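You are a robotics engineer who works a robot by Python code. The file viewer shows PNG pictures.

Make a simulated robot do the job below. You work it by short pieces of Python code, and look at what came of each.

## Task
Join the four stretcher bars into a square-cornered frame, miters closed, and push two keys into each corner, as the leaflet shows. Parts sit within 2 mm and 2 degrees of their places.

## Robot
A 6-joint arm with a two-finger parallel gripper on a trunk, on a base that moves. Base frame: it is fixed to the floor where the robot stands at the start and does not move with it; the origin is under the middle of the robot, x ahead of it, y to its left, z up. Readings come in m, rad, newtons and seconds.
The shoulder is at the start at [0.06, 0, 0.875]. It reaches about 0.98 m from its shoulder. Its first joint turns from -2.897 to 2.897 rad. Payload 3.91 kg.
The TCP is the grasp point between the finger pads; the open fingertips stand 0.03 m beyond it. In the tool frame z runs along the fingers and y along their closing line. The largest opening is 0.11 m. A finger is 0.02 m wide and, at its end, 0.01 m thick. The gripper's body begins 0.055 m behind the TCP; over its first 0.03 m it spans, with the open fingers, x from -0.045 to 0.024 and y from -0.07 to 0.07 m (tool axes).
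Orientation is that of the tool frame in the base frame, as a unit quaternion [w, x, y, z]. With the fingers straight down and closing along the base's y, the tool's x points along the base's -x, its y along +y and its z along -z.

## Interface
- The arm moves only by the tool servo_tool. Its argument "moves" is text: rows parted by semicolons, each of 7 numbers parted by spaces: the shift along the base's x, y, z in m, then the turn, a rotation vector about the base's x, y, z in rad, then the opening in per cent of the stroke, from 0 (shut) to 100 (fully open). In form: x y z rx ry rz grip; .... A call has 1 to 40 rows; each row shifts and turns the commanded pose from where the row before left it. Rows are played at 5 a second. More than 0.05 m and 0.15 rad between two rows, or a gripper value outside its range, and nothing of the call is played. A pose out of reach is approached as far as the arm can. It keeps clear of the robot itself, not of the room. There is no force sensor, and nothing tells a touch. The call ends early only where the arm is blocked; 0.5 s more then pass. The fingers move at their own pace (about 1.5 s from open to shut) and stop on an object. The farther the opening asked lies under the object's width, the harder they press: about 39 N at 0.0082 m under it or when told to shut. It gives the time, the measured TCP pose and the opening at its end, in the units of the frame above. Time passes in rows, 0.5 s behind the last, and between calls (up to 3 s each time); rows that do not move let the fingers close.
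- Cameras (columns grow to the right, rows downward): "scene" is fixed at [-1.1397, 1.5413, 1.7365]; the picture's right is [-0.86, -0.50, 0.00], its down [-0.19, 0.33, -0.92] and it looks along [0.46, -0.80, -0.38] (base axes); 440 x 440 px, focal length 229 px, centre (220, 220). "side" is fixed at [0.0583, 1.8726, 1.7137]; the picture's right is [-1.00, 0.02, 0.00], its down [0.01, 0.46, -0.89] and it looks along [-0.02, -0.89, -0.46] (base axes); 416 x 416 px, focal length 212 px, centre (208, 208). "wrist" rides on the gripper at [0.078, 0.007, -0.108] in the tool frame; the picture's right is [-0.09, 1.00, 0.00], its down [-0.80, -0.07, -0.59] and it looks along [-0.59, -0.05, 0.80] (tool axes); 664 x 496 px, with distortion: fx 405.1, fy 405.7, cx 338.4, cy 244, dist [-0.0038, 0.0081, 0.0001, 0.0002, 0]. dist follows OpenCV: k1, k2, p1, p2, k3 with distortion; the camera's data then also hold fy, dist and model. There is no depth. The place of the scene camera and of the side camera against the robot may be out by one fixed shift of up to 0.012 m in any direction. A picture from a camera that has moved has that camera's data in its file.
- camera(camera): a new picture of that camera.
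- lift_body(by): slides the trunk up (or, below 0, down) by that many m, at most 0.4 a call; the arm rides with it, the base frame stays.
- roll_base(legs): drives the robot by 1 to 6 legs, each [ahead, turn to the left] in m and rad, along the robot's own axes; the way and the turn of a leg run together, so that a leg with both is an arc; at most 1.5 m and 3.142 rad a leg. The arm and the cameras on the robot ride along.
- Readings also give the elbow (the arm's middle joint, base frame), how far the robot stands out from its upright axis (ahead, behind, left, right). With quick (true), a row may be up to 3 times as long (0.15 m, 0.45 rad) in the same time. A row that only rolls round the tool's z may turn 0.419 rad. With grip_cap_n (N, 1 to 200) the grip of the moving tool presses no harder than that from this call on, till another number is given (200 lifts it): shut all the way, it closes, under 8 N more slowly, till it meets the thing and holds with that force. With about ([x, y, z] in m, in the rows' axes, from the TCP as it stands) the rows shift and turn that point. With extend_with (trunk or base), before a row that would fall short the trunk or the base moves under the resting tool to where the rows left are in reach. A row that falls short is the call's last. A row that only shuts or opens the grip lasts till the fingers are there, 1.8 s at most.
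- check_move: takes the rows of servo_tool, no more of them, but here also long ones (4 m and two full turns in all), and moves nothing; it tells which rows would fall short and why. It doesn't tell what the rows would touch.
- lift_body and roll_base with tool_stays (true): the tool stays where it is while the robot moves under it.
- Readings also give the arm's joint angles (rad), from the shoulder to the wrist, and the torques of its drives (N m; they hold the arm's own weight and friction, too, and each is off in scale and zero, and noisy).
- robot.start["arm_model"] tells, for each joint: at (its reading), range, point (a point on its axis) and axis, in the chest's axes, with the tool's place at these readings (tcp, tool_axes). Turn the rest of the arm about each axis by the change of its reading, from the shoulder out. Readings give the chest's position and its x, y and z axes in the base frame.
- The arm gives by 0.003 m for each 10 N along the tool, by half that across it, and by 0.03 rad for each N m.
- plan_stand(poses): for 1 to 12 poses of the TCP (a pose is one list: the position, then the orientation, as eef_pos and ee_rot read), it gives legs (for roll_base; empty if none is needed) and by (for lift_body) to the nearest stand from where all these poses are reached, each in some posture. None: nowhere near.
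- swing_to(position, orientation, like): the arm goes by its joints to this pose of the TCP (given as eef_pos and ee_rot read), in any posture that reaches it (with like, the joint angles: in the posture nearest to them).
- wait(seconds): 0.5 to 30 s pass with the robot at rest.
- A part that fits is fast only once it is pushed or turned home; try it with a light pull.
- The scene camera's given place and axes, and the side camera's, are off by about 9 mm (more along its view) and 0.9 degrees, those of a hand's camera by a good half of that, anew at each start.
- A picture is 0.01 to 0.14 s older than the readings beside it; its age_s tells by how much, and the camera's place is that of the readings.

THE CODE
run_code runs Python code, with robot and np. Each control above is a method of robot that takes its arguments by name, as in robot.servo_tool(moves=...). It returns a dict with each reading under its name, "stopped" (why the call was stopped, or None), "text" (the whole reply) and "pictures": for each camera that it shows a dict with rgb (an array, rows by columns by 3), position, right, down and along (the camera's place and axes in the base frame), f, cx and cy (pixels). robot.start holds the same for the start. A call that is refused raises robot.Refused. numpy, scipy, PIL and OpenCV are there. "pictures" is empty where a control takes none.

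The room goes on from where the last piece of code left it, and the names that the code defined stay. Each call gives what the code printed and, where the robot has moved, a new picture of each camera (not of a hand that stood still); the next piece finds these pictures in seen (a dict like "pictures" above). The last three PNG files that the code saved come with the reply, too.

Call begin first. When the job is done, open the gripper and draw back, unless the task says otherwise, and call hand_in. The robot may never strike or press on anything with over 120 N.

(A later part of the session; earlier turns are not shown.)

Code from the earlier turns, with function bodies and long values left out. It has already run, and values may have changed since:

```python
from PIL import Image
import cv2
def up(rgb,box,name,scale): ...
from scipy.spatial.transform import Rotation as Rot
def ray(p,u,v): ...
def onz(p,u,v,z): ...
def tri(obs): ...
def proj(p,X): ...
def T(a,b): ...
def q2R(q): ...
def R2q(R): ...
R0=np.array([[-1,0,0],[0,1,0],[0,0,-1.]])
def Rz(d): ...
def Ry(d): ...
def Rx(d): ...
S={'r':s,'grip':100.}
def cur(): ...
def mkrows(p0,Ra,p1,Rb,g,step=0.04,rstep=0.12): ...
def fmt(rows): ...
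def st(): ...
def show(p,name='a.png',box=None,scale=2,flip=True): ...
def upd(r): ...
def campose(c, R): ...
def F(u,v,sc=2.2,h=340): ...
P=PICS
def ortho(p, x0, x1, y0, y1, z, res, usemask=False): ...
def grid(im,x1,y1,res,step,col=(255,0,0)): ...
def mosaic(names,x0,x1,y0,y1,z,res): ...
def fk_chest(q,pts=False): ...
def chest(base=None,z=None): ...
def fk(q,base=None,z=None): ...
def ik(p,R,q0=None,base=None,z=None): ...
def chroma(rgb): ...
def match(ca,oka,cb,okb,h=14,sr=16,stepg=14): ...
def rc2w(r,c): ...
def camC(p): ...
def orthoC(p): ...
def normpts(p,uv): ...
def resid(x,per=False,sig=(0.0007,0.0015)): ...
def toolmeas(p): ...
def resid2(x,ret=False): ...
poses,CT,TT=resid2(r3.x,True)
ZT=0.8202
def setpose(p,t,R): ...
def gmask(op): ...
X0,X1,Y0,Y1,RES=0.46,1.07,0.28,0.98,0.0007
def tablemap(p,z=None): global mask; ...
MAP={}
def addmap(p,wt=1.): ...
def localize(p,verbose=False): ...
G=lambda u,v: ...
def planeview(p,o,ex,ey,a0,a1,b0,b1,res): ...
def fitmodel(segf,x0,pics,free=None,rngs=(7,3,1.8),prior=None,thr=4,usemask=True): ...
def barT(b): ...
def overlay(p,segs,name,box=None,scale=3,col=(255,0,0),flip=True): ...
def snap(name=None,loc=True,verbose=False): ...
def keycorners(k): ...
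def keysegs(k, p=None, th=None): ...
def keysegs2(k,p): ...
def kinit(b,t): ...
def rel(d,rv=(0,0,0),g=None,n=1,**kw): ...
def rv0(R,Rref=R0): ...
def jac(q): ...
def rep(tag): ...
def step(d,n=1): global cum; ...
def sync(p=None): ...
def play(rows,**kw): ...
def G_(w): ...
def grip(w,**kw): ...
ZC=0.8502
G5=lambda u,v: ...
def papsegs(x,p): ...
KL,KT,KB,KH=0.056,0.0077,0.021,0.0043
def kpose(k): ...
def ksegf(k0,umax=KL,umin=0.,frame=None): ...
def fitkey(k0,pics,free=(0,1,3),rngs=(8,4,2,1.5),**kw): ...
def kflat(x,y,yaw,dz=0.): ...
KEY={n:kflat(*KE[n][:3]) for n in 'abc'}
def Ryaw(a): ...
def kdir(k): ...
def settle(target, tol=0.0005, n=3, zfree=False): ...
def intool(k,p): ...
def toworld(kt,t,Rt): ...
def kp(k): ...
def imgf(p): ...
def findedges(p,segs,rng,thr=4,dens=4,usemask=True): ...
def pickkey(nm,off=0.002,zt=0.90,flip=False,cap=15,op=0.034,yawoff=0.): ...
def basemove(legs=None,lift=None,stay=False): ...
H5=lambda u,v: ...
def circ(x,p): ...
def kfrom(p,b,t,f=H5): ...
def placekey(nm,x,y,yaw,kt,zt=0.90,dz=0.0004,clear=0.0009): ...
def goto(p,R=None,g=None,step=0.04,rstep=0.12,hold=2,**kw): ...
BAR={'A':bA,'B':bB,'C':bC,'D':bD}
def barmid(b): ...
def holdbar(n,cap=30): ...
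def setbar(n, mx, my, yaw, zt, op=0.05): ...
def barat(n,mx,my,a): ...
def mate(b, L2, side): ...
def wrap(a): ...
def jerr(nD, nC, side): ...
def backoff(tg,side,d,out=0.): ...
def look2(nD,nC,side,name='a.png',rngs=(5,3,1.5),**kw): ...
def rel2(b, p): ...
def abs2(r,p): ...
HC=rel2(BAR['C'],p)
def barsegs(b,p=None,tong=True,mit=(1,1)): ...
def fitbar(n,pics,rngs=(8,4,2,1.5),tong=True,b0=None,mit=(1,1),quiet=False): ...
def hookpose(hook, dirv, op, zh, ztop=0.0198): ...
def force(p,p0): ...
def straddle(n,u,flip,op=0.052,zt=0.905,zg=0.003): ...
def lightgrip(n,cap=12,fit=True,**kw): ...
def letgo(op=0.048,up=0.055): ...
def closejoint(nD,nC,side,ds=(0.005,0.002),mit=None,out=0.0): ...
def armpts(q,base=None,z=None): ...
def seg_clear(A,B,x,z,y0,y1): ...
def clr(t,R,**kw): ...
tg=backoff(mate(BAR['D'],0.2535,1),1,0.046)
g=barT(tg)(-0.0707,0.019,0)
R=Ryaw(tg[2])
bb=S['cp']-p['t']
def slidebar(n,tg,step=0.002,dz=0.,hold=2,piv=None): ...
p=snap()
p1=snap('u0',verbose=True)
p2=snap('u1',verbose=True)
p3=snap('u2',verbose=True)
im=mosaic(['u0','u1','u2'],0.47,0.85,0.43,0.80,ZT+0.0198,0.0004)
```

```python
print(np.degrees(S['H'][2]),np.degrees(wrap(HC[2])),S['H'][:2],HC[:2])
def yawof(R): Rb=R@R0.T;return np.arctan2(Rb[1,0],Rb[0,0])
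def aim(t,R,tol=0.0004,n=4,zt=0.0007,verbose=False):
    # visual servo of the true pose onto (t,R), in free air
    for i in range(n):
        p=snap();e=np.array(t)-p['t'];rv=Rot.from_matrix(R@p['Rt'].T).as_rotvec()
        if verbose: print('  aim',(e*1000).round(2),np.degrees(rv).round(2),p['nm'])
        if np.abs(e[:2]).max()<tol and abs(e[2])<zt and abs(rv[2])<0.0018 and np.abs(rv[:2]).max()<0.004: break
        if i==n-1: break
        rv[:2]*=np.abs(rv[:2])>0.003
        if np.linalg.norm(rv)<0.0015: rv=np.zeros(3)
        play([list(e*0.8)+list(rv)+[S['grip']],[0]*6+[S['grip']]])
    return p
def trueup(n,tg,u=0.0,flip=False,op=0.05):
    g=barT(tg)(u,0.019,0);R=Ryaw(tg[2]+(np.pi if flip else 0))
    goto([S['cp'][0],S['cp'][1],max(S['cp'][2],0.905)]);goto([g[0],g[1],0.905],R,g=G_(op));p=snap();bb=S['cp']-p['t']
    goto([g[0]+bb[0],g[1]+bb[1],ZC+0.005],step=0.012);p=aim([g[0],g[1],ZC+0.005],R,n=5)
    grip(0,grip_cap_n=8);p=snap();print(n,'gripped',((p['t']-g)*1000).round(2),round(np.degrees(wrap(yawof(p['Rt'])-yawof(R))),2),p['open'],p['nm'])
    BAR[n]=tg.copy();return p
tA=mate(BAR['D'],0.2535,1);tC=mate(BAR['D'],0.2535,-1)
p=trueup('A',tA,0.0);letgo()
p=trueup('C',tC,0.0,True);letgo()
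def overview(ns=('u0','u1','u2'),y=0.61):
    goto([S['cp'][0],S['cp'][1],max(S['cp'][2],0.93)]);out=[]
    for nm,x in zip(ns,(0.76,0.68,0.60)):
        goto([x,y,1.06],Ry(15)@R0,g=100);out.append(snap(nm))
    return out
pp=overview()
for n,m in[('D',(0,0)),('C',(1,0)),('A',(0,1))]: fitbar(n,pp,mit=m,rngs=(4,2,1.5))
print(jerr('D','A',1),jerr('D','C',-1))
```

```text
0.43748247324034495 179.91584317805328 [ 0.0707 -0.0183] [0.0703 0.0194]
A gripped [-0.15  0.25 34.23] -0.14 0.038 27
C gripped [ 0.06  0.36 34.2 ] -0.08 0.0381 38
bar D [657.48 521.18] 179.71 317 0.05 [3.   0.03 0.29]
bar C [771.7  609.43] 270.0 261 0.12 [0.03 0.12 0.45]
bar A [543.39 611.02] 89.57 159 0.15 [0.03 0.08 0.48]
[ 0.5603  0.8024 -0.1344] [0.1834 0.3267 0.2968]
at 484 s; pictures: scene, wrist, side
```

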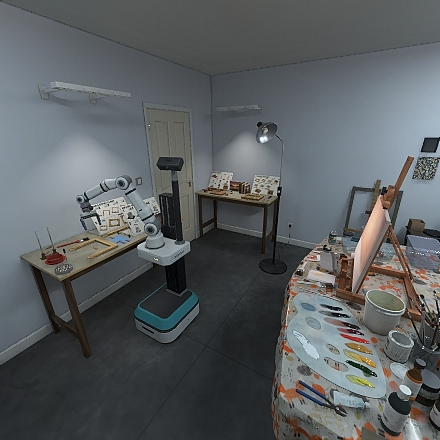

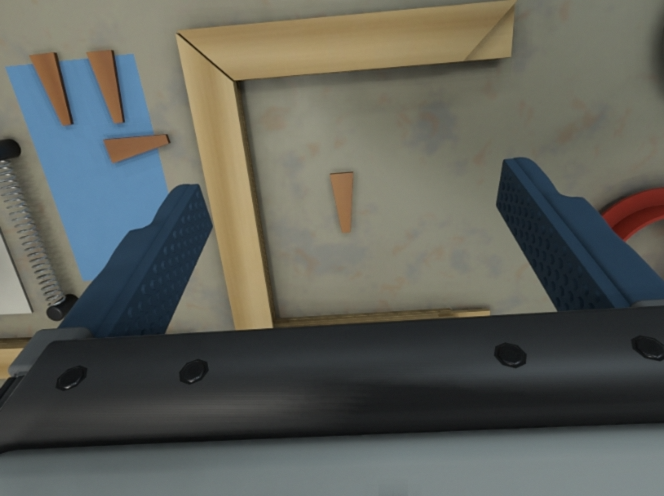

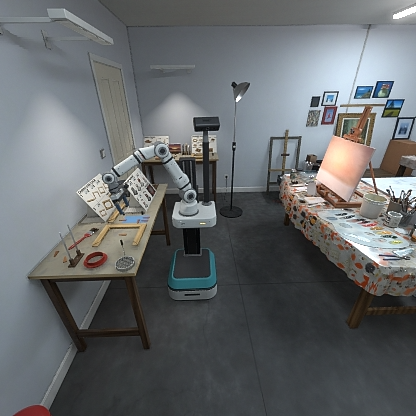

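```python
b=BAR['B'];g=barT(b)(-0.08,0.019,0);R=Ryaw(b[2])
print(clr([g[0],g[1],ZC],R))
goto([0.70,0.52,1.02],Rz(-45)@R0,g=G_(0.056));goto([0.78,0.44,0.97],R);goto([g[0],g[1],0.91],R,step=0.02);p=snap();fitbar('B',[p],mit=(1,0),rngs=(5,2,1.5));pa=p
b=BAR['B'];g=barT(b)(-0.08,0.019,0);bb=S['cp']-p['t'];print(bb)
goto([g[0]+bb[0],g[1]+bb[1],ZC+0.003+np.clip(bb[2],-.001,.001)],step=0.012);p=snap();print(p['t']-g,force(p,pa))
grip(0,grip_cap_n=200);p=snap();print(p['open']);S['zh']=p['t'][2]
rel((0,0,0.05),n=6);p=snap();show(p,'a.png',box=(0,0,664,345),scale=2)
```

```text
{'q': array([ 1.59,  0.8 ,  0.  ,  1.51, -0.  ,  0.83,  1.59]), 'e': np.float64(0.0), 'upper': np.float64(0.295), 'fore': np.float64(0.096), 'hand': np.float64(0.131)}
bar B [777.74 281.63] -91.51 162 0.17 [0.05 0.06 0.57]
[ 0.0051 -0.0001  0.0032]
[ 0.0022 -0.0002  0.032 ] [ 1.8 -0.4 -1.2]
0.0374
at 496 s; pictures: scene, wrist, side, a.png
```

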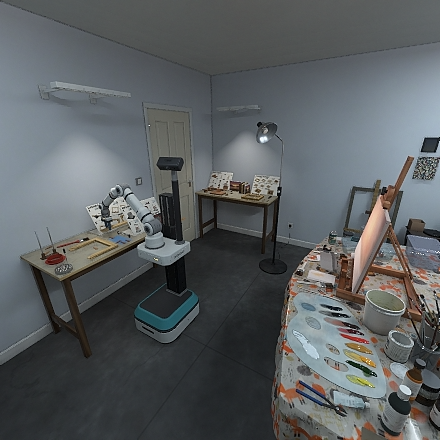

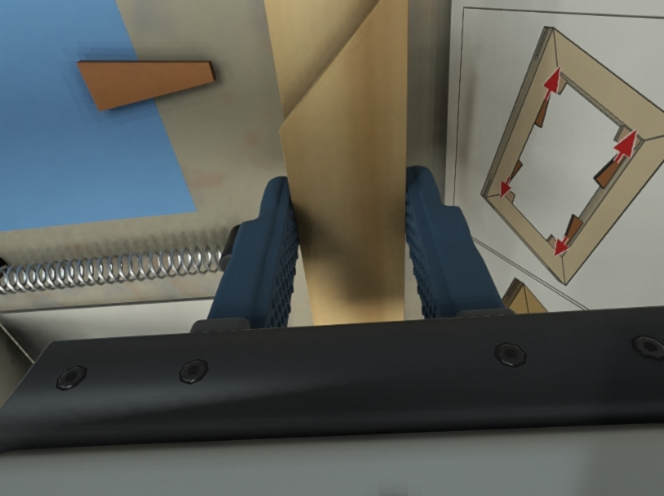

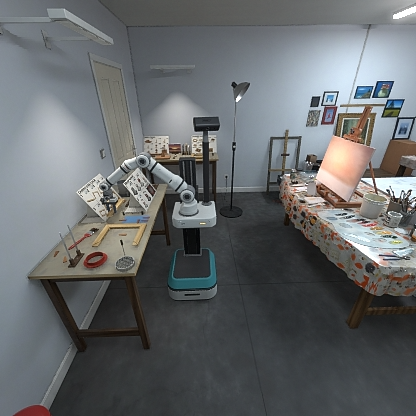

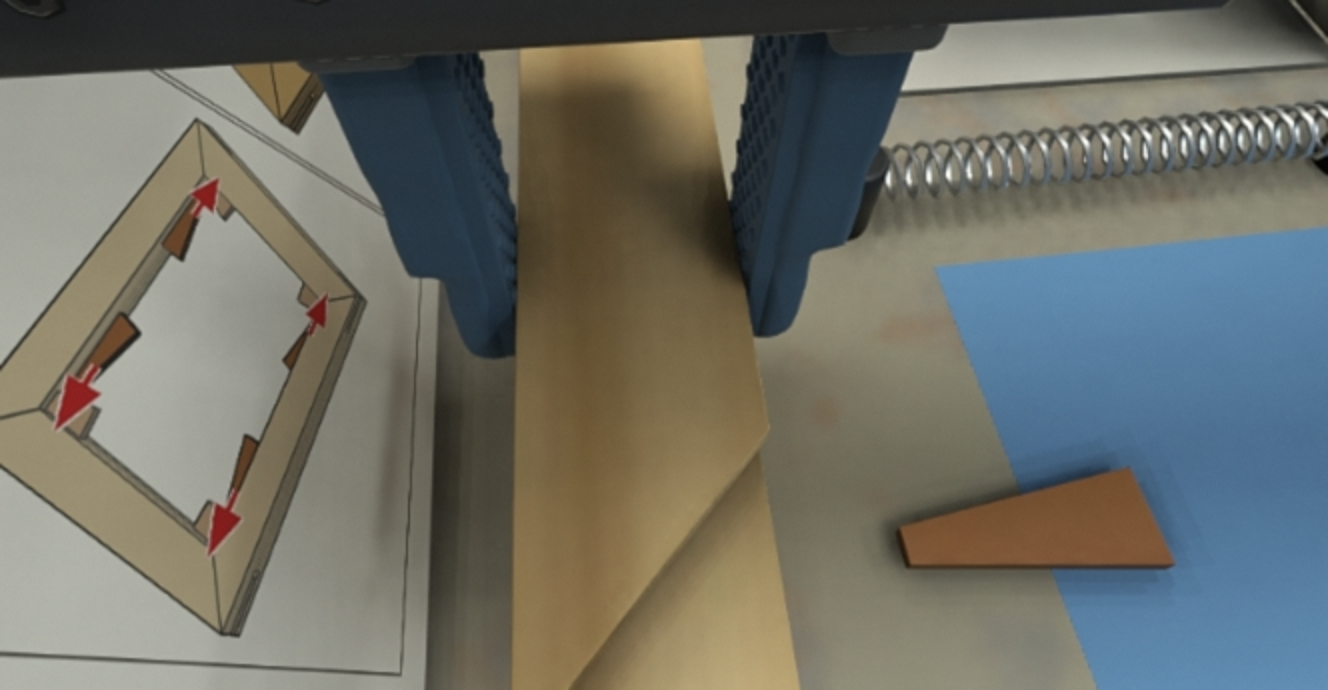

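```python
sync();z=S['cp'][2]
goto([0.79,0.56,z],step=0.025,hold=0);goto([0.62,0.66,z],step=0.025)
tB=mate(BAR['A'],0.304,1);tB2=mate(BAR['C'],0.304,-1);print(tB,tB2)
def Btarget():
    a=barT(BAR['A'])(0.2535/2-0.038,0,0);c=barT(BAR['C'])(-0.2535/2+0.038,0,0);m=(a+c)/2
    return np.r_[m[:2],np.arctan2(*(c-a)[1::-1]),0.304,0.038,0.0198]
tB=Btarget();print(tB)
def shiftv(b,dv,du=0):
    t=b.copy();t[:2]=barT(b)(du,dv,0)[:2];return t
t0=shiftv(tB,0.046);g=barT(t0)(-0.08,0.019,0);R=Ryaw(t0[2])
goto([0.60,0.66,z],R,rstep=0.08);goto([g[0],g[1],z],step=0.02);goto([g[0],g[1],S['zh']+0.024],step=0.01);p=aim([g[0],g[1],S['zh']+0.024],R,tol=0.001,verbose=True)
show(p,'a.png',box=(0,0,664,345),scale=2)
rel((0,0,-0.02),n=4);p=snap();print(p['t']-g);rel((0,0,S['zh']-p['t'][2]),n=3);letgo()
BAR['B']=t0;pp=overview(y=0.68);fitbar('B',pp,rngs=(8,4,2,1.5))
for n,m in[('D',(0,0)),('C',(1,0)),('A',(0,1))]: fitbar(n,pp,mit=m,rngs=(4,2,1.5))
im=mosaic(['u0','u1','u2'],0.47,0.85,0.43,0.83,ZT+0.0198,0.0004);Image.fromarray(grid(im,0.85,0.83,0.0004,0.05)).save('b.png')
```

```text
[ 0.658   0.6989 -0.0074  0.304   0.038   0.0198] [0.6577 0.6982 6.2833 0.304  0.038  0.0198]
[ 0.6579  0.699  -0.007   0.304   0.038   0.0198]
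  aim [-0.39 -0.06 -0.33] [-0.22 -0.05 -0.09] 41
[ 0.0009 -0.0003  0.0358]
bar B [659.62 745.31] -0.5 418 0.12 [0.07 0.02 0.28]
bar D [657.48 521.19] 179.66 259 0.12 [3.   0.03 0.37]
bar C [771.72 609.33] 270.05 235 0.12 [0.03 0.09 0.54]
bar A [543.34 611.08] 89.59 166 0.16 [0.03 0.08 0.42]
at 518 s; pictures: scene, wrist, side, a.png, b.png
```

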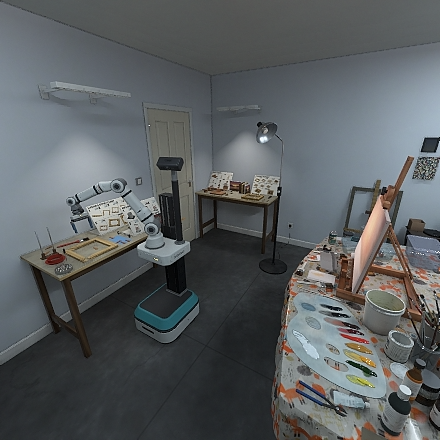

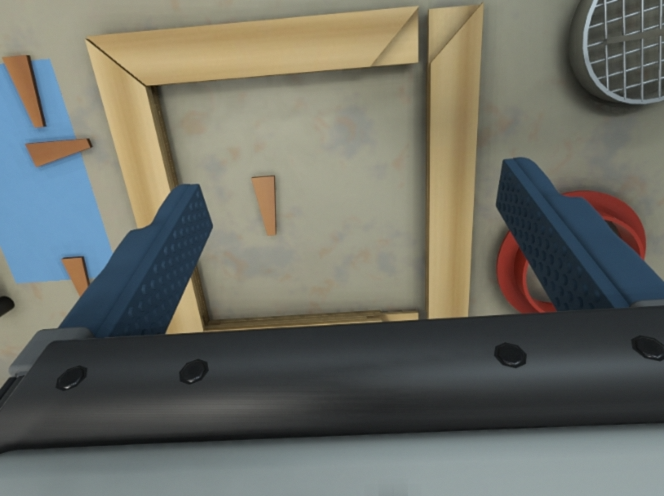

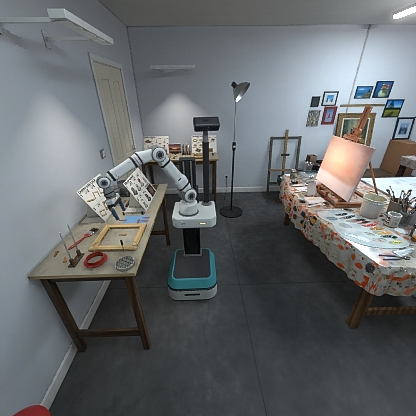

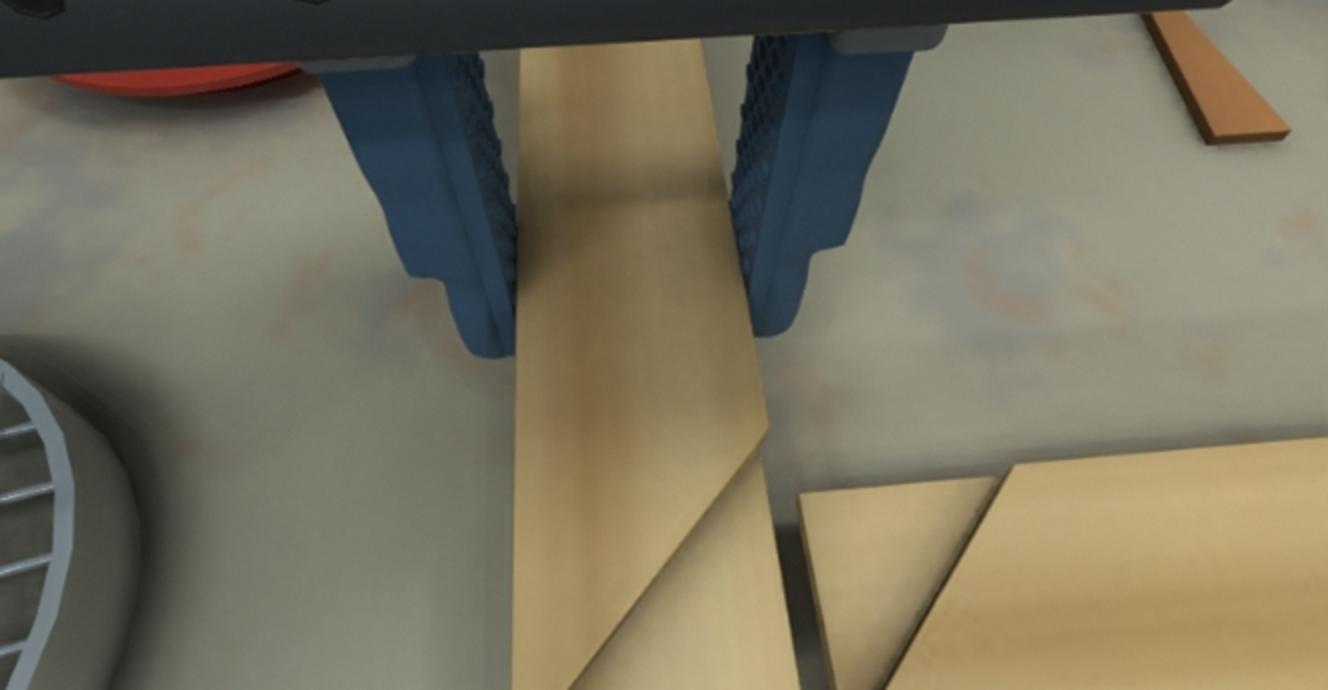

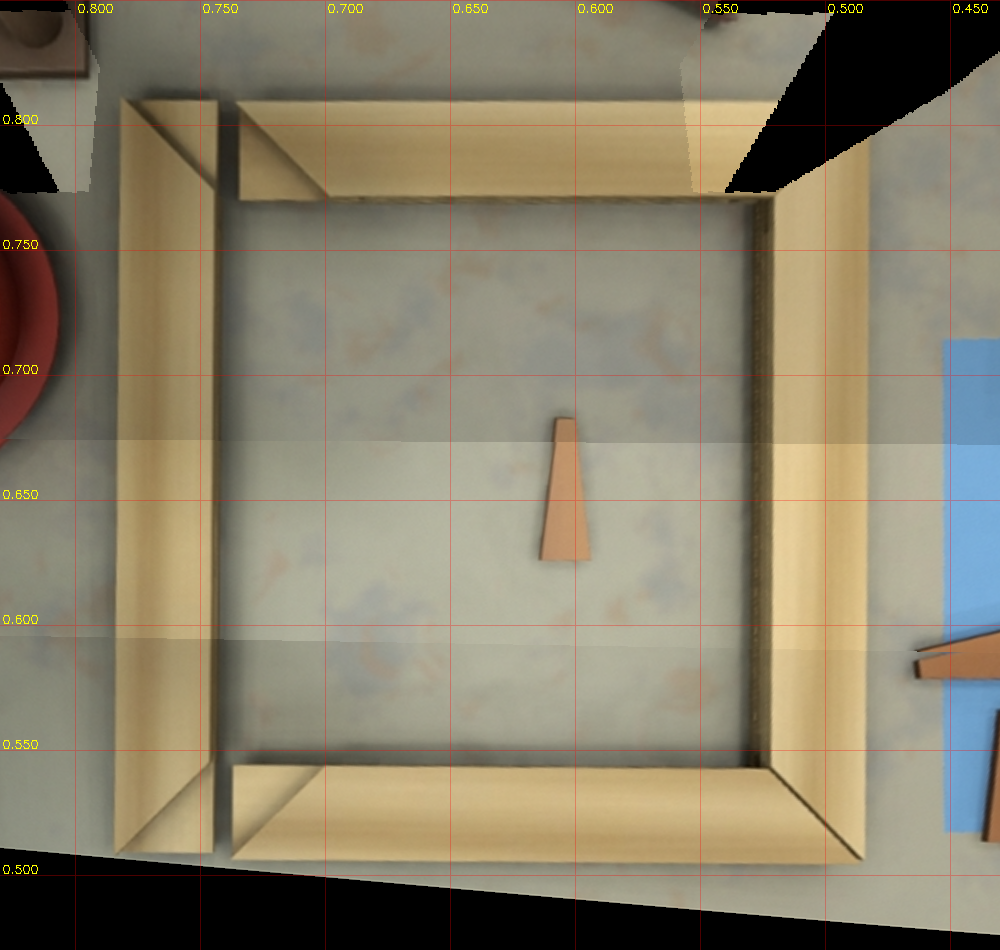

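```python
YO=0.0004
def gripat(n,u=0.,flip=False,op=0.05,cap=8):
    b=BAR[n];R=Ryaw(b[2]+(np.pi if flip else 0));g=barT(b)(u,0.019,0)-R[:,1]*YO
    goto([S['cp'][0],S['cp'][1],max(S['cp'][2],0.905)]);goto([g[0],g[1],0.905],R,g=G_(op));p=snap();bb=S['cp']-p['t']
    goto([g[0]+bb[0],g[1]+bb[1],ZC+0.005+bb[2]],step=0.012);p=aim([g[0],g[1],ZC+0.005],R,n=4,tol=0.0005)
    grip(0,grip_cap_n=cap);p=snap();print(n,'gripped',((p['t']-g)*1000).round(2),round(np.degrees(wrap(yawof(p['Rt'])-yawof(R))),2),p['open'],p['nm'])
    H=rel2(b,p);H[2]=np.pi if flip else 0;H[1]=YO+(0.019 if flip else -0.019);S['H']=H
    rel((0,0,-0.001));p=snap();BAR[n]=abs2(H,p);return p
def berr(b,tg):
    d=b[:2]-tg[:2];c,s_=np.cos(tg[2]),np.sin(tg[2]);return np.array([(c*d[0]+s_*d[1])*1000,(-s_*d[0]+c*d[1])*1000,np.degrees(wrap(b[2]-tg[2]))]).round(2)
def slideto(n,tg,step=0.001):
    slidebar(n,tg,step=step);p=snap();BAR[n]=abs2(S['H'],p);print('  at',berr(BAR[n],tg),round(p['t'][2],4),p['nm']);return p
tB=Btarget()
gripat('B')
for d in(0.041,0.034,0.025): slideto('B',shiftv(tB,d))
letgo();pp=overview(y=0.68);fitbar('B',pp,rngs=(6,3,1.5),tong=False)
for n,m in[('D',(0,0)),('C',(1,0)),('A',(0,1))]: fitbar(n,pp,mit=m,rngs=(6,3,1.5),tong=False)
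print(berr(BAR['B'],Btarget()))
im=mosaic(['u0','u1','u2'],0.47,0.85,0.43,0.83,ZT+0.0198,0.0004);Image.fromarray(grid(im,0.85,0.83,0.0004,0.05)).save('b.png')
```

```text
B gripped [ 0.38  0.16 35.65] 0.24 0.0377 38
  at [0.83 0.21 0.14] 0.8556 34
  at [-0.95  0.68  0.2 ] 0.8556 36
  at [ 1.1  -0.99 -0.27] 0.8554 25
bar B [658.56 722.72] -0.72 393 0.08 [0.09 0.02 0.27]
bar D [657.48 521.19] 179.65 261 0.11 [3.   0.03 0.36]
bar C [771.72 609.34] 270.03 223 0.11 [0.03 0.14 0.55]
bar A [543.33 611.09] 89.57 153 0.19 [0.03 0.13 0.5 ]
[ 0.54 23.76 -0.28]
at 539 s; pictures: scene, wrist, side, b.png
```

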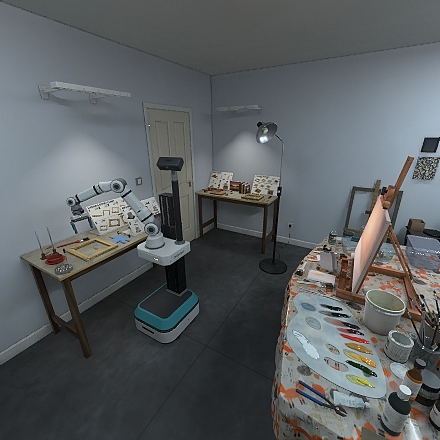

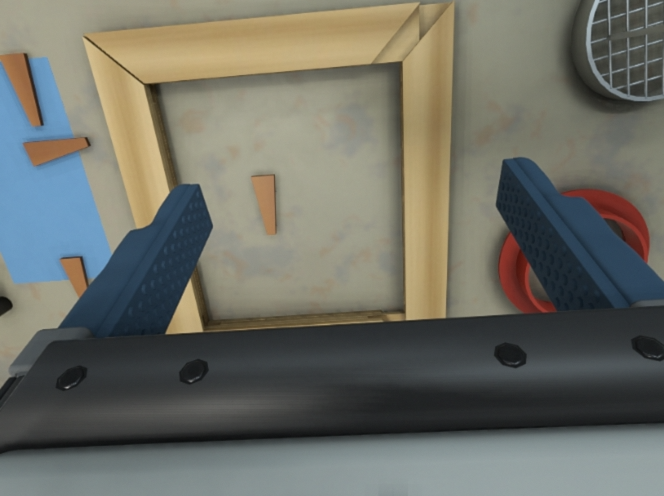

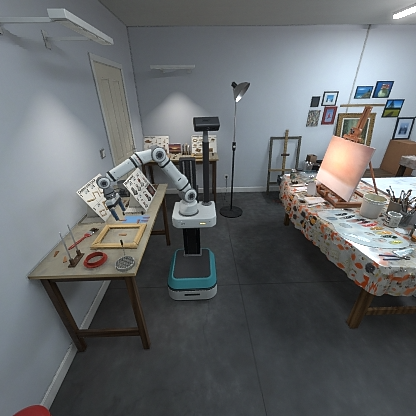

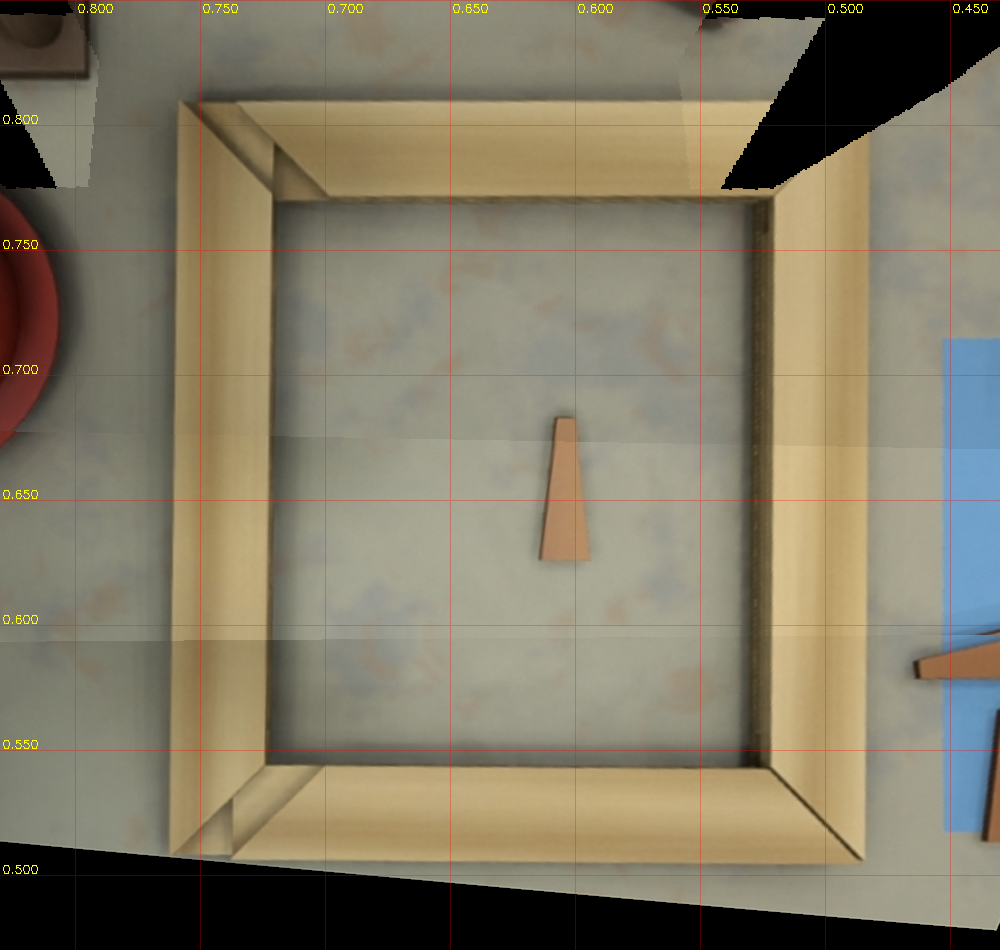

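```python
def slideto(n,tg,step=0.001,gl=0.6):
    # main move in full, side corrections with reduced gain
    e=berr(BAR[n],tg);t=tg.copy()
    if abs(e[1])>abs(e[0]): t=shiftv(tg,0,e[0]/1000*(1-gl))
    else: t=shiftv(tg,e[1]/1000*(1-gl),0)
    t[2]+=np.radians(e[2])*(1-gl)
    slidebar(n,t,step=step);p=snap();BAR[n]=abs2(S['H'],p);print('  at',berr(BAR[n],tg),round(p['t'][2],4),p['nm']);return p
tB=Btarget()
gripat('B')
for d in(0.012,0.006,0.003,0.0015,0.0003): slideto('B',shiftv(tB,d))
print(berr(BAR['B'],tB))
letgo();pp=overview(y=0.61);fitbar('B',pp,rngs=(4,2,1.5),mit=(0,0))
for n,m in[('D',(0,0)),('C',(0,0)),('A',(0,0))]: fitbar(n,pp,mit=m,rngs=(4,2,1.5),tong=False)
im=mosaic(['u0','u1','u2'],0.47,0.85,0.43,0.80,ZT+0.0198,0.0003);Image.fromarray(grid(im,0.85,0.80,0.0003,0.05)).save('b.png')
```

```text
B gripped [ 0.21 -0.24 35.4 ] -0.08 0.0382 28
  at [ 0.9  -0.16  0.1 ] 0.8554 31
  at [-0.01 -0.06  0.16] 0.8553 29
  at [ 0.31 -0.34  0.15] 0.8554 31
  at [ 0.77  0.45 -0.3 ] 0.8553 29
  at [ 0.02 -0.25 -0.33] 0.8551 27
[ 0.02  0.05 -0.33]
bar B [657.86 698.83] -0.6 290 0.1 [3.   0.04 0.31]
bar D [657.48 521.18] 179.7 313 0.06 [3.   0.03 0.3 ]
bar C [772.29 609.34] 269.68 230 0.11 [0.03 3.   0.45]
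bar A [543.15 611.09] 89.7 115 0.18 [0.04 3.   0.57]
at 563 s; pictures: scene, wrist, side, b.png
```

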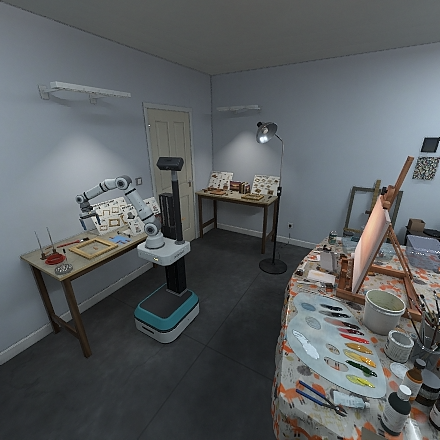

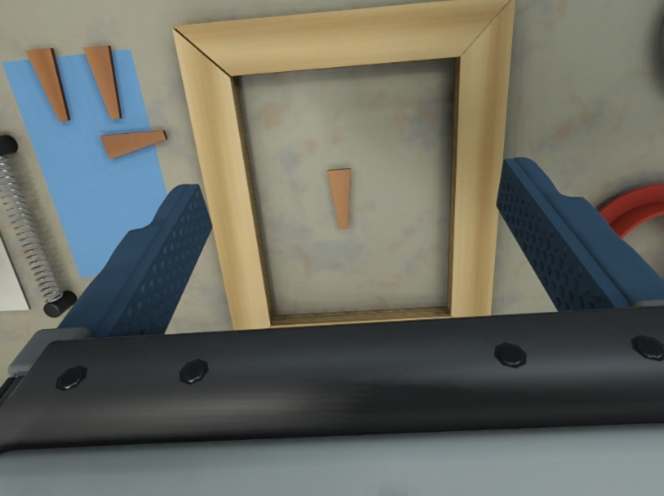

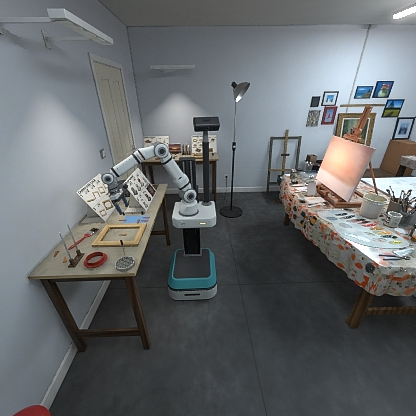

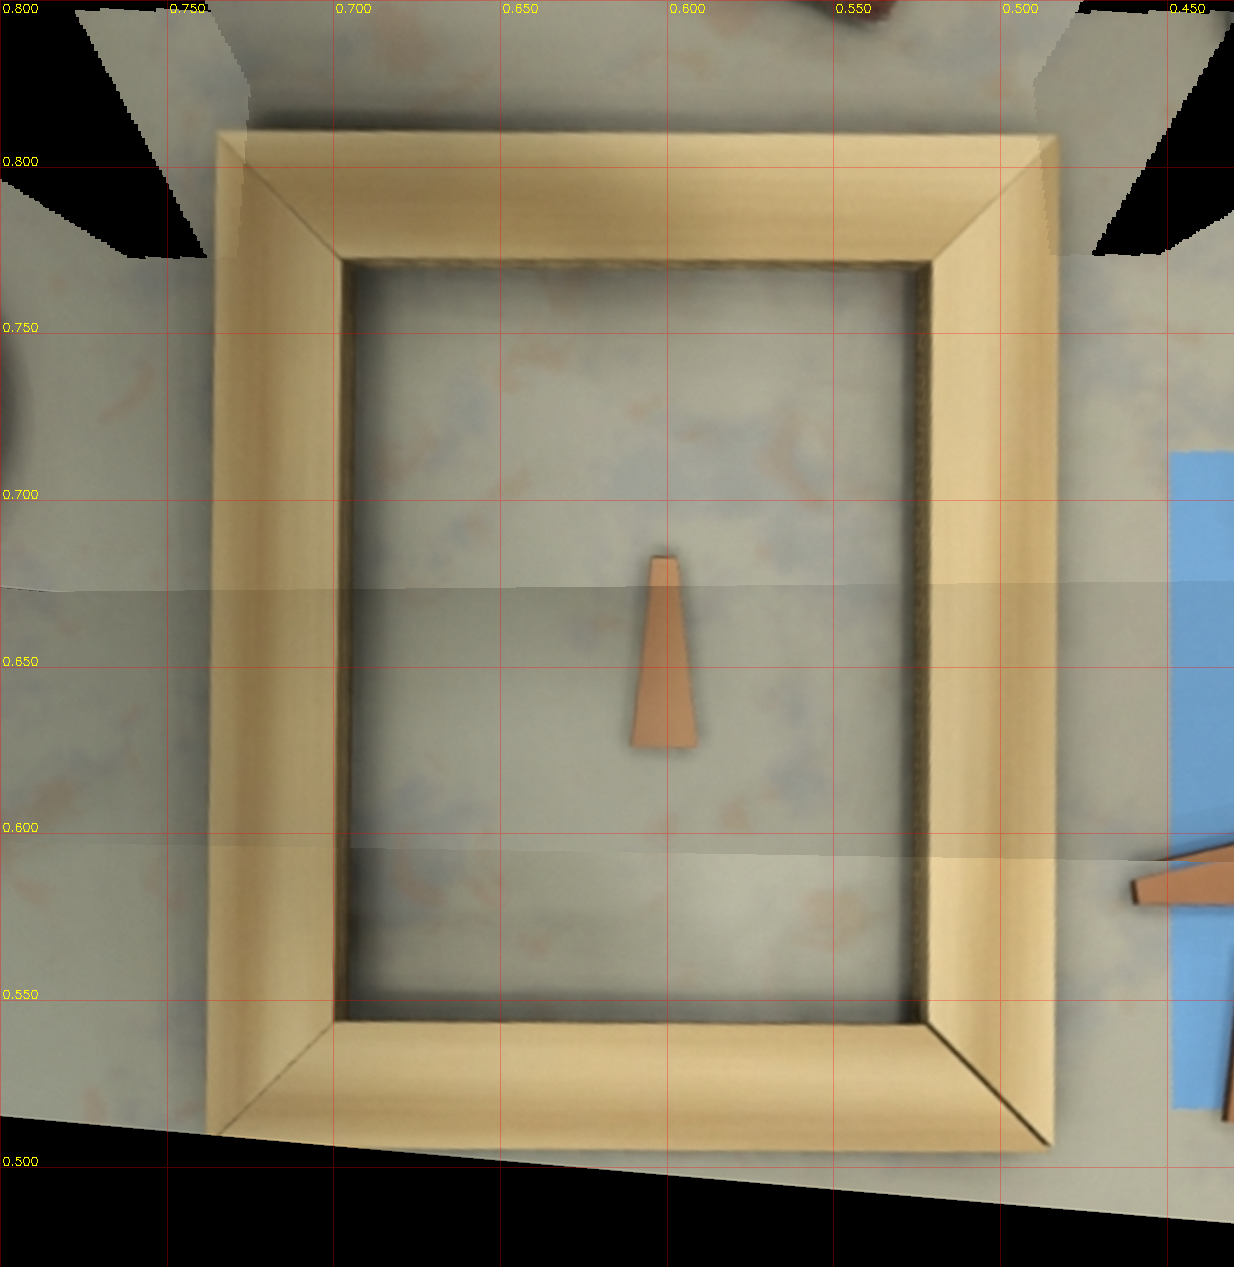

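```python
for n in ['u0','u1','u2']: addmap(P[n],0.7)
def prepmap():
    ok=cv2.erode(MAP['ok'],np.ones((5,5),np.uint8)); w=MAP['ok'].astype(np.float32)
    c=cv2.GaussianBlur(MAP['c']*w,(0,0),0.8)/(cv2.GaussianBlur(w,(0,0),0.8)+1e-6)
    MAP['d']=np.dstack([c,-np.gradient(c,axis=0)/RES,-np.gradient(c,axis=1)/RES,ok]).astype(np.float32)
prepmap()
UU,VV=np.meshgrid(np.arange(0,664,2),np.arange(0,346,2)); DN=normpts(P['c1'],np.c_[UU.ravel(),VV.ravel()]).reshape(*UU.shape,3)
def dense(p,verbose=False,iters=5):
    h=p['position'][2]-ZT; sg=np.clip(0.0009/(h*1.15/405),0.8,2.6)
    f0=p['rgb'].astype(np.float32); f=cv2.GaussianBlur(f0,(0,0),sg); c=(np.log(f[...,0]+5)-np.log(f[...,2]+5))
    f1=cv2.GaussianBlur(f0,(0,0),1.0);c1=np.log(f1[...,0]+5)-np.log(f1[...,2]+5);g=f1.mean(2)
    gm=gmask(p['open']);sel=(gm>0)&(c1>0)&(c1<0.35)
    if sel.sum()<2000: return p
    med=np.median(c1[sel]);gg=np.hypot(cv2.Sobel(g,cv2.CV_32F,1,0),cv2.Sobel(g,cv2.CV_32F,0,1))/8
    ok=((gm>0)&(c1-med>-0.17)&(c1-med<0.2)&(gg<3)&(g>50)).astype(np.uint8);k_=int(4*sg+3)|1;ok=cv2.erode(ok,np.ones((k_,k_),np.uint8))
    c=c[0:346:2,0:664:2];ok=ok[0:346:2,0:664:2]>0
    t0,Rm=p['tm'],p['Rm'];x=np.r_[p['t']-t0,Rot.from_matrix(p['Rt']@Rm.T).as_rotvec()];Pi=np.diag(1/np.r_[[0.0007]*3,[0.0011]*3]**2)
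    sb=0.007/(h*1.15/405)/2;gain=1.
    for it in range(iters):
        R=Rot.from_rotvec(x[3:]).as_matrix()@Rm;t=t0+x[:3];o=t+R@TT;d=DN@(R@CT).T
        lam=(ZT-o[2])/np.minimum(d[...,2],-0.2);W=o+lam[...,None]*d
        m=cv2.remap(MAP['d'],((Y1-W[...,1])/RES).astype(np.float32),((X1-W[...,0])/RES).astype(np.float32),cv2.INTER_LINEAR)
        v=ok&(m[...,3]>0.99)&(d[...,2]<-0.4);w=v.astype(np.float32)
        if v.sum()<800: return p
        a=np.dstack([m[...,1],m[...,2],-(m[...,1]*d[...,0]+m[...,2]*d[...,1])/np.minimum(d[...,2],-0.2)])
        A=np.dstack([a,np.cross(W-t,a),m[...,0],c]).astype(np.float32)
        wb=cv2.GaussianBlur(w,(0,0),sb)+1e-6
        A=np.dstack([A[...,j]-cv2.GaussianBlur(A[...,j]*w,(0,0),sb)/wb for j in range(8)])[v].astype(float)
        r=A[:,7]-gain*A[:,6];sd=1.5*np.median(np.abs(r));ww=1/(1+(r/(2.5*sd))**2)/sd**2/25
        Jd=A[:,:6]*gain;H=Jd.T@(Jd*ww[:,None])+Pi;dx=np.linalg.solve(H,Jd.T@(ww*r)-Pi@x);x=x+dx
        gain=np.clip((A[:,6]*ww)@A[:,7]/((A[:,6]*ww)@A[:,6]),0.7,1.4)
    setpose(p,t0+x[:3],Rot.from_rotvec(x[3:]).as_matrix()@Rm);p['sd']=np.sqrt(np.diag(np.linalg.inv(H)))*1000;p['nd']=int(v.sum());p['H']=H
    if verbose: print('dense n',v.sum(),'corr',(x*1000).round(2),'sd',p['sd'].round(2),'res',round(sd,4),'gain',round(gain,2),'last',np.abs(dx[:3]).max().round(5))
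    return p
_loc=localize
def localize(p,verbose=False):
    _loc(p,verbose); return dense(p,verbose)
goto([0.70,0.58,0.93],Rz(-70)@R0,g=G_(0.02))
for xy,yaw in[((0.735,0.575),-70),((0.735,0.645),70),((0.58,0.645),110),((0.58,0.575),-110)]:
    goto([*xy,0.89],Rz(yaw)@R0);p=snap();bz=S['cp'][2]-p['t'][2]
    goto([*xy,ZC+0.003+bz],step=0.015);goto([*xy,ZC-0.0015+bz],step=0.002)
    p=snap(loc=False);_loc(p);z1=p['t'][2];dense(p,True);print(xy,'patch',round((z1-ZC)*1000,2),p['nm'],'dense',round((p['t'][2]-ZC)*1000,2),rv0(p['Rt'],Rz(yaw)@R0).round(2))
    goto([*xy,0.89])
```

```text
dense n 22934 corr [-0.49  0.8  -0.09  0.14  0.8   0.5 ] sd [0.05 0.06 0.07 1.02 0.65 0.52] res 0.0041 gain 1.14 last 0.0
(0.735, 0.575) patch 0.05 28 dense -0.22 [ 0.06  0.01 -0.05]
dense n 26052 corr [ 0.19 -0.65  0.86 -0.53 -0.75  0.34] sd [0.05 0.06 0.07 0.94 0.73 0.51] res 0.0031 gain 1.14 last 0.0
(0.735, 0.645) patch 0.16 14 dense 0.05 [0.   0.26 0.28]
dense n 23371 corr [ 1.43 -0.45 -0.27 -0.81  0.39 -0.32] sd [0.06 0.07 0.1  1.01 0.81 0.61] res 0.0035 gain 1.09 last 0.0
(0.58, 0.645) patch 0.12 12 dense 0.01 [ 0.01 -0.06  0.07]
!! out of reach, approached as far as the arm can: row 15 (row 15: joint 6 at its end (1 is at the shoulder); short by 0.004 m and 0.105 rad)
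Traceback (most recent call last):
  File "code67", line 41, in <module>
    goto([*xy,0.89],Rz(yaw)@R0);p=snap();bz=S['cp'][2]-p['t'][2]
    ~~~~^^^^^^^^^^^^^^^^^^^^^^^
  File "code38", line 7, in goto
    return play(rows,**kw)
  File "code28", line 11, in play
    S['cp'],S['cR']=cur(); raise RuntimeError('move cut short: '+r['text'])
                           ^^^^^^^^^^^^^^^^^^^^^^^^^^^^^^^^^^^^^^^^^^^^^^^^
RuntimeError: move cut short: clock: 588.3
eef_pos: [0.5822, 0.5979, 0.8906]
ee_rot: [0.003, 0.977, 0.212, 0.003]
opening: 0.0199
joint angles: [1.042, 0.45, 0.0, 2.056, -0.014, 0.635, -3.021]
joint torques: [-0.79, -12.69, -0.23, -6.69, -0.2, -0.17, 0.03]
elbow: [0.3633, 0.4703, 1.371]
out of reach, approached as far as the arm can: row 15 (row 15: joint 6 at its end (1 is at the shoulder); short by 0.004 m and 0.105 rad)
joints allow a turn about the tool's z of: [5.934, 0.0]
trunk travel left (down, up): [-0.452, 0.158]
robot x, y, heading: [0.1879, 0.3075, 1.582]
stands out: [0.351, 0.26, 0.263, 0.495]
chest position: [0.1881, 0.305, 1.0277]
chest axes: [[-0.0092, 1.0, 0.0], [-1.0, -0.0092, 0.0], [0.0, 0.0, 1.0]]
at 588 s; pictures: scene, wrist, side
```

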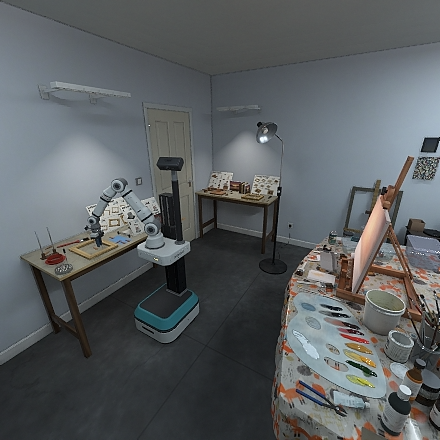

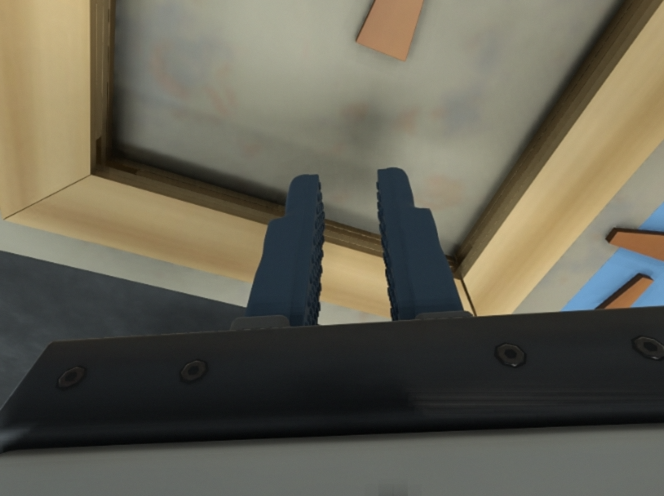

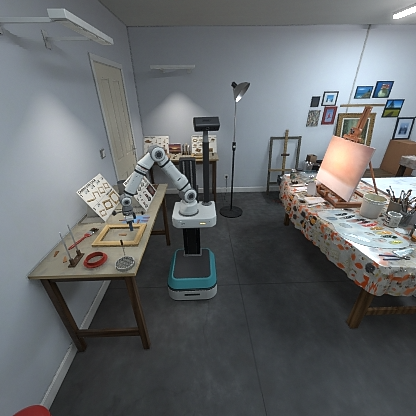

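```python
def azim(t):
    c,Rc=chest();sh=c+Rc@np.array([0.06,0,0]);return np.arctan2(t[1]-sh[1],t[0]-sh[0])
def goyaw(t,yaw,g=None,R=None,step=0.035):
    # move to t with fingers down and this yaw, turning the way that the wrist allows
    g=S['grip'] if g is None else g
    q7t=wrap(azim(t)-yaw);assert abs(q7t)<2.96,('q7',q7t)
    y0=yawof(S['cR']);q70=S['r']['joint angles'][6]
    dy=wrap(yaw-y0);want=(azim(t)-azim(S['cp']))-(q7t-q70);dy+=2*np.pi*np.round((want-dy)/(2*np.pi))
    Rt=Ryaw(yaw) if R is None else R
    n=max(1,int(np.ceil(abs(dy)/2.0)));p0=S['cp'].copy()
    for i in range(1,n+1):
        goto(p0+(np.array(t)-p0)*i/n,Rt if i==n else Ryaw(y0+dy*i/n),g=g,step=step,rstep=0.14,hold=2 if i==n else 0)
ADJ={('D',1):'A',('D',-1):'C',('B',1):'C',('B',-1):'A',('A',1):'B',('A',-1):'D',('C',1):'D',('C',-1):'B'}
def uvec(b): return np.array([np.cos(b[2]),np.sin(b[2])])
def vvec(b): return np.array([-np.sin(b[2]),np.cos(b[2])])
def slot(sl):
    X,Y=BAR[sl[0]],BAR[ADJ[sl]]
    s_=np.linalg.solve(np.c_[uvec(X),-uvec(Y)],Y[:2]-X[:2]);O=X[:2]+s_[0]*uvec(X)
    e1=uvec(Y)*np.sign(uvec(Y)@vvec(X));e2=-vvec(Y)
    return O,e1,e2,(0.0076 if sl[1]>0 else 0.0125)
def keyat(sl,a,c,al):
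    O,e1,e2,zc=slot(sl);al=np.radians(al);d=e1*np.cos(al)-e2*np.sin(al);n=e1*np.sin(al)+e2*np.cos(al)
    butt=O+a*e1+c*e2+n*KT/2-d*KL
    return np.array([butt[0],butt[1],ZT+zc,np.arctan2(d[1],d[0]),0,0])
def keyin(sl,k):
    # near tip corner (a,c), axis angle, tip height error, near butt corner (a,c), butt height error; mm and deg
    O,e1,e2,zc=slot(sl);o,R=kpose(k);d=R[:2,0];al=np.arctan2(-d@e2,d@e1);sg=np.sign(R[:2,1]@e2)
    tp=o+R@np.array([KL,-sg*KT/2,0]);bt=o+R@np.array([0,-sg*KB/2,0]);tc=o+R@np.array([KL,0,0])
    return np.array([(tp[:2]-O)@e1*1e3,(tp[:2]-O)@e2*1e3,np.degrees(al),(tc[2]-ZT-zc)*1e3,(bt[:2]-O)@e1*1e3,(bt[:2]-O)@e2*1e3,(o[2]-ZT-zc)*1e3])
def kis(v): return 'tip a %.1f c %.1f ang %.1f dz %.2f | butt a %.1f c %.1f dz %.2f'%tuple(v)
def pickkey2(nm,off=-0.004,cap=6,op=0.031,zg=0.0002,zt=0.90):
    k=KEY[nm]
    def tgt(k): return np.r_[k[:2],0]+kdir(k)*off-Ryaw(k[3])[:,1]*YO
    t=tgt(k);goto([S['cp'][0],S['cp'][1],max(zt,S['cp'][2])],hold=0);goyaw([t[0],t[1],zt],k[3],g=G_(op));p=snap();bb=S['cp']-p['t']
    goto([t[0]+bb[0],t[1]+bb[1],ZC+0.012+bb[2]]);p=snap()
    k,i=fitkey(k,[p]);assert i['n']>35 and i['med']<0.45,i
    dz=k[2]-(ZT+0.0003+KH/2);t=tgt(k);t[2]=ZC+dz+0.003
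    p=aim(t,Ryaw(k[3]),tol=0.0006,zt=0.001,n=3)
    for it in range(4):
        e=ZC+dz+zg-p['t'][2]
        if it and abs(e)<0.00035: break
        rel((0,0,e*(1 if it==0 else 0.8)),n=2);p=snap()
    k,i=fitkey(k,[p],rngs=(3,1.5));kt=intool(k,p);kb,i=fitkey(kt,[p],free=(0,1,3,4),rngs=(2,1.5),frame='tool')
    print('pre',kp(kt),'free',kp(kb),'z',round((p['t'][2]-ZC)*1000,2),i['n'],i['med']);S['kbias']=kt-kb;S['kbias'][[1,3]]=0
    grip(0,grip_cap_n=cap);rel((0,0,0),n=2);p=snap();assert 0.018<p['open']<0.0225,p['open']
    kt[2]=intool(k,p)[2]
    rel((0,0,0.008),n=3);p=snap();S['kraw'],i=fitkey(np.r_[kb[:2],kt[2],kb[3:]],[p],free=(0,1,3,4),rngs=(4,2,1.5),frame='tool')
    S['kt']=S['kraw']+S['kbias'];print('held',kp(S['kt']),i['n'],i['med'],p['open'])
    return p
sync()
p=pickkey2('d');overlay(p,ksegf(S['kraw'],frame='tool')(S['kraw'],p),'a.png',box=(250,150,450,345),scale=5)
for sl in ADJ: print(sl,slot(sl),np.degrees(keyat(sl,0,0.001,20)[3]).round(1))
```

```text
pre [  4.16   0.35 -27.99][ 0.06 -0.35  0.19] free [  4.2    0.36 -27.99][ 0.03 -0.63  0.19] z 0.41 74 0.19
held [  4.49   0.39 -27.56][-0.31 -0.51  0.19] 71 0.21 0.0205
('D', 1) (array([0.5427, 0.5218]), array([-0.0053, -1.    ]), array([ 1.    , -0.0053]), 0.0076) -110.3
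('D', -1) (array([0.7718, 0.5206]), array([-0.0057, -1.    ]), array([-1.    ,  0.0057]), 0.0125) -70.3
('B', 1) (array([0.7728, 0.6976]), array([0.0057, 1.    ]), array([-1.    ,  0.0057]), 0.0076) 69.7
('B', -1) (array([0.5436, 0.7   ]), array([0.0053, 1.    ]), array([ 1.    , -0.0053]), 0.0125) 109.7
('A', 1) (array([0.5436, 0.7   ]), array([-0.9999,  0.0105]), array([-0.0105, -0.9999]), 0.0076) 159.4
('A', -1) (array([0.5427, 0.5218]), array([-1.    ,  0.0052]), array([0.0052, 1.    ]), 0.0125) -160.3
('C', 1) (array([0.7718, 0.5206]), array([ 1.    , -0.0052]), array([0.0052, 1.    ]), 0.0076) -20.3
('C', -1) (array([0.7728, 0.6976]), array([ 0.9999, -0.0105]), array([-0.0105, -0.9999]), 0.0125) 19.4
at 601 s; pictures: scene, wrist, side, a.png
```

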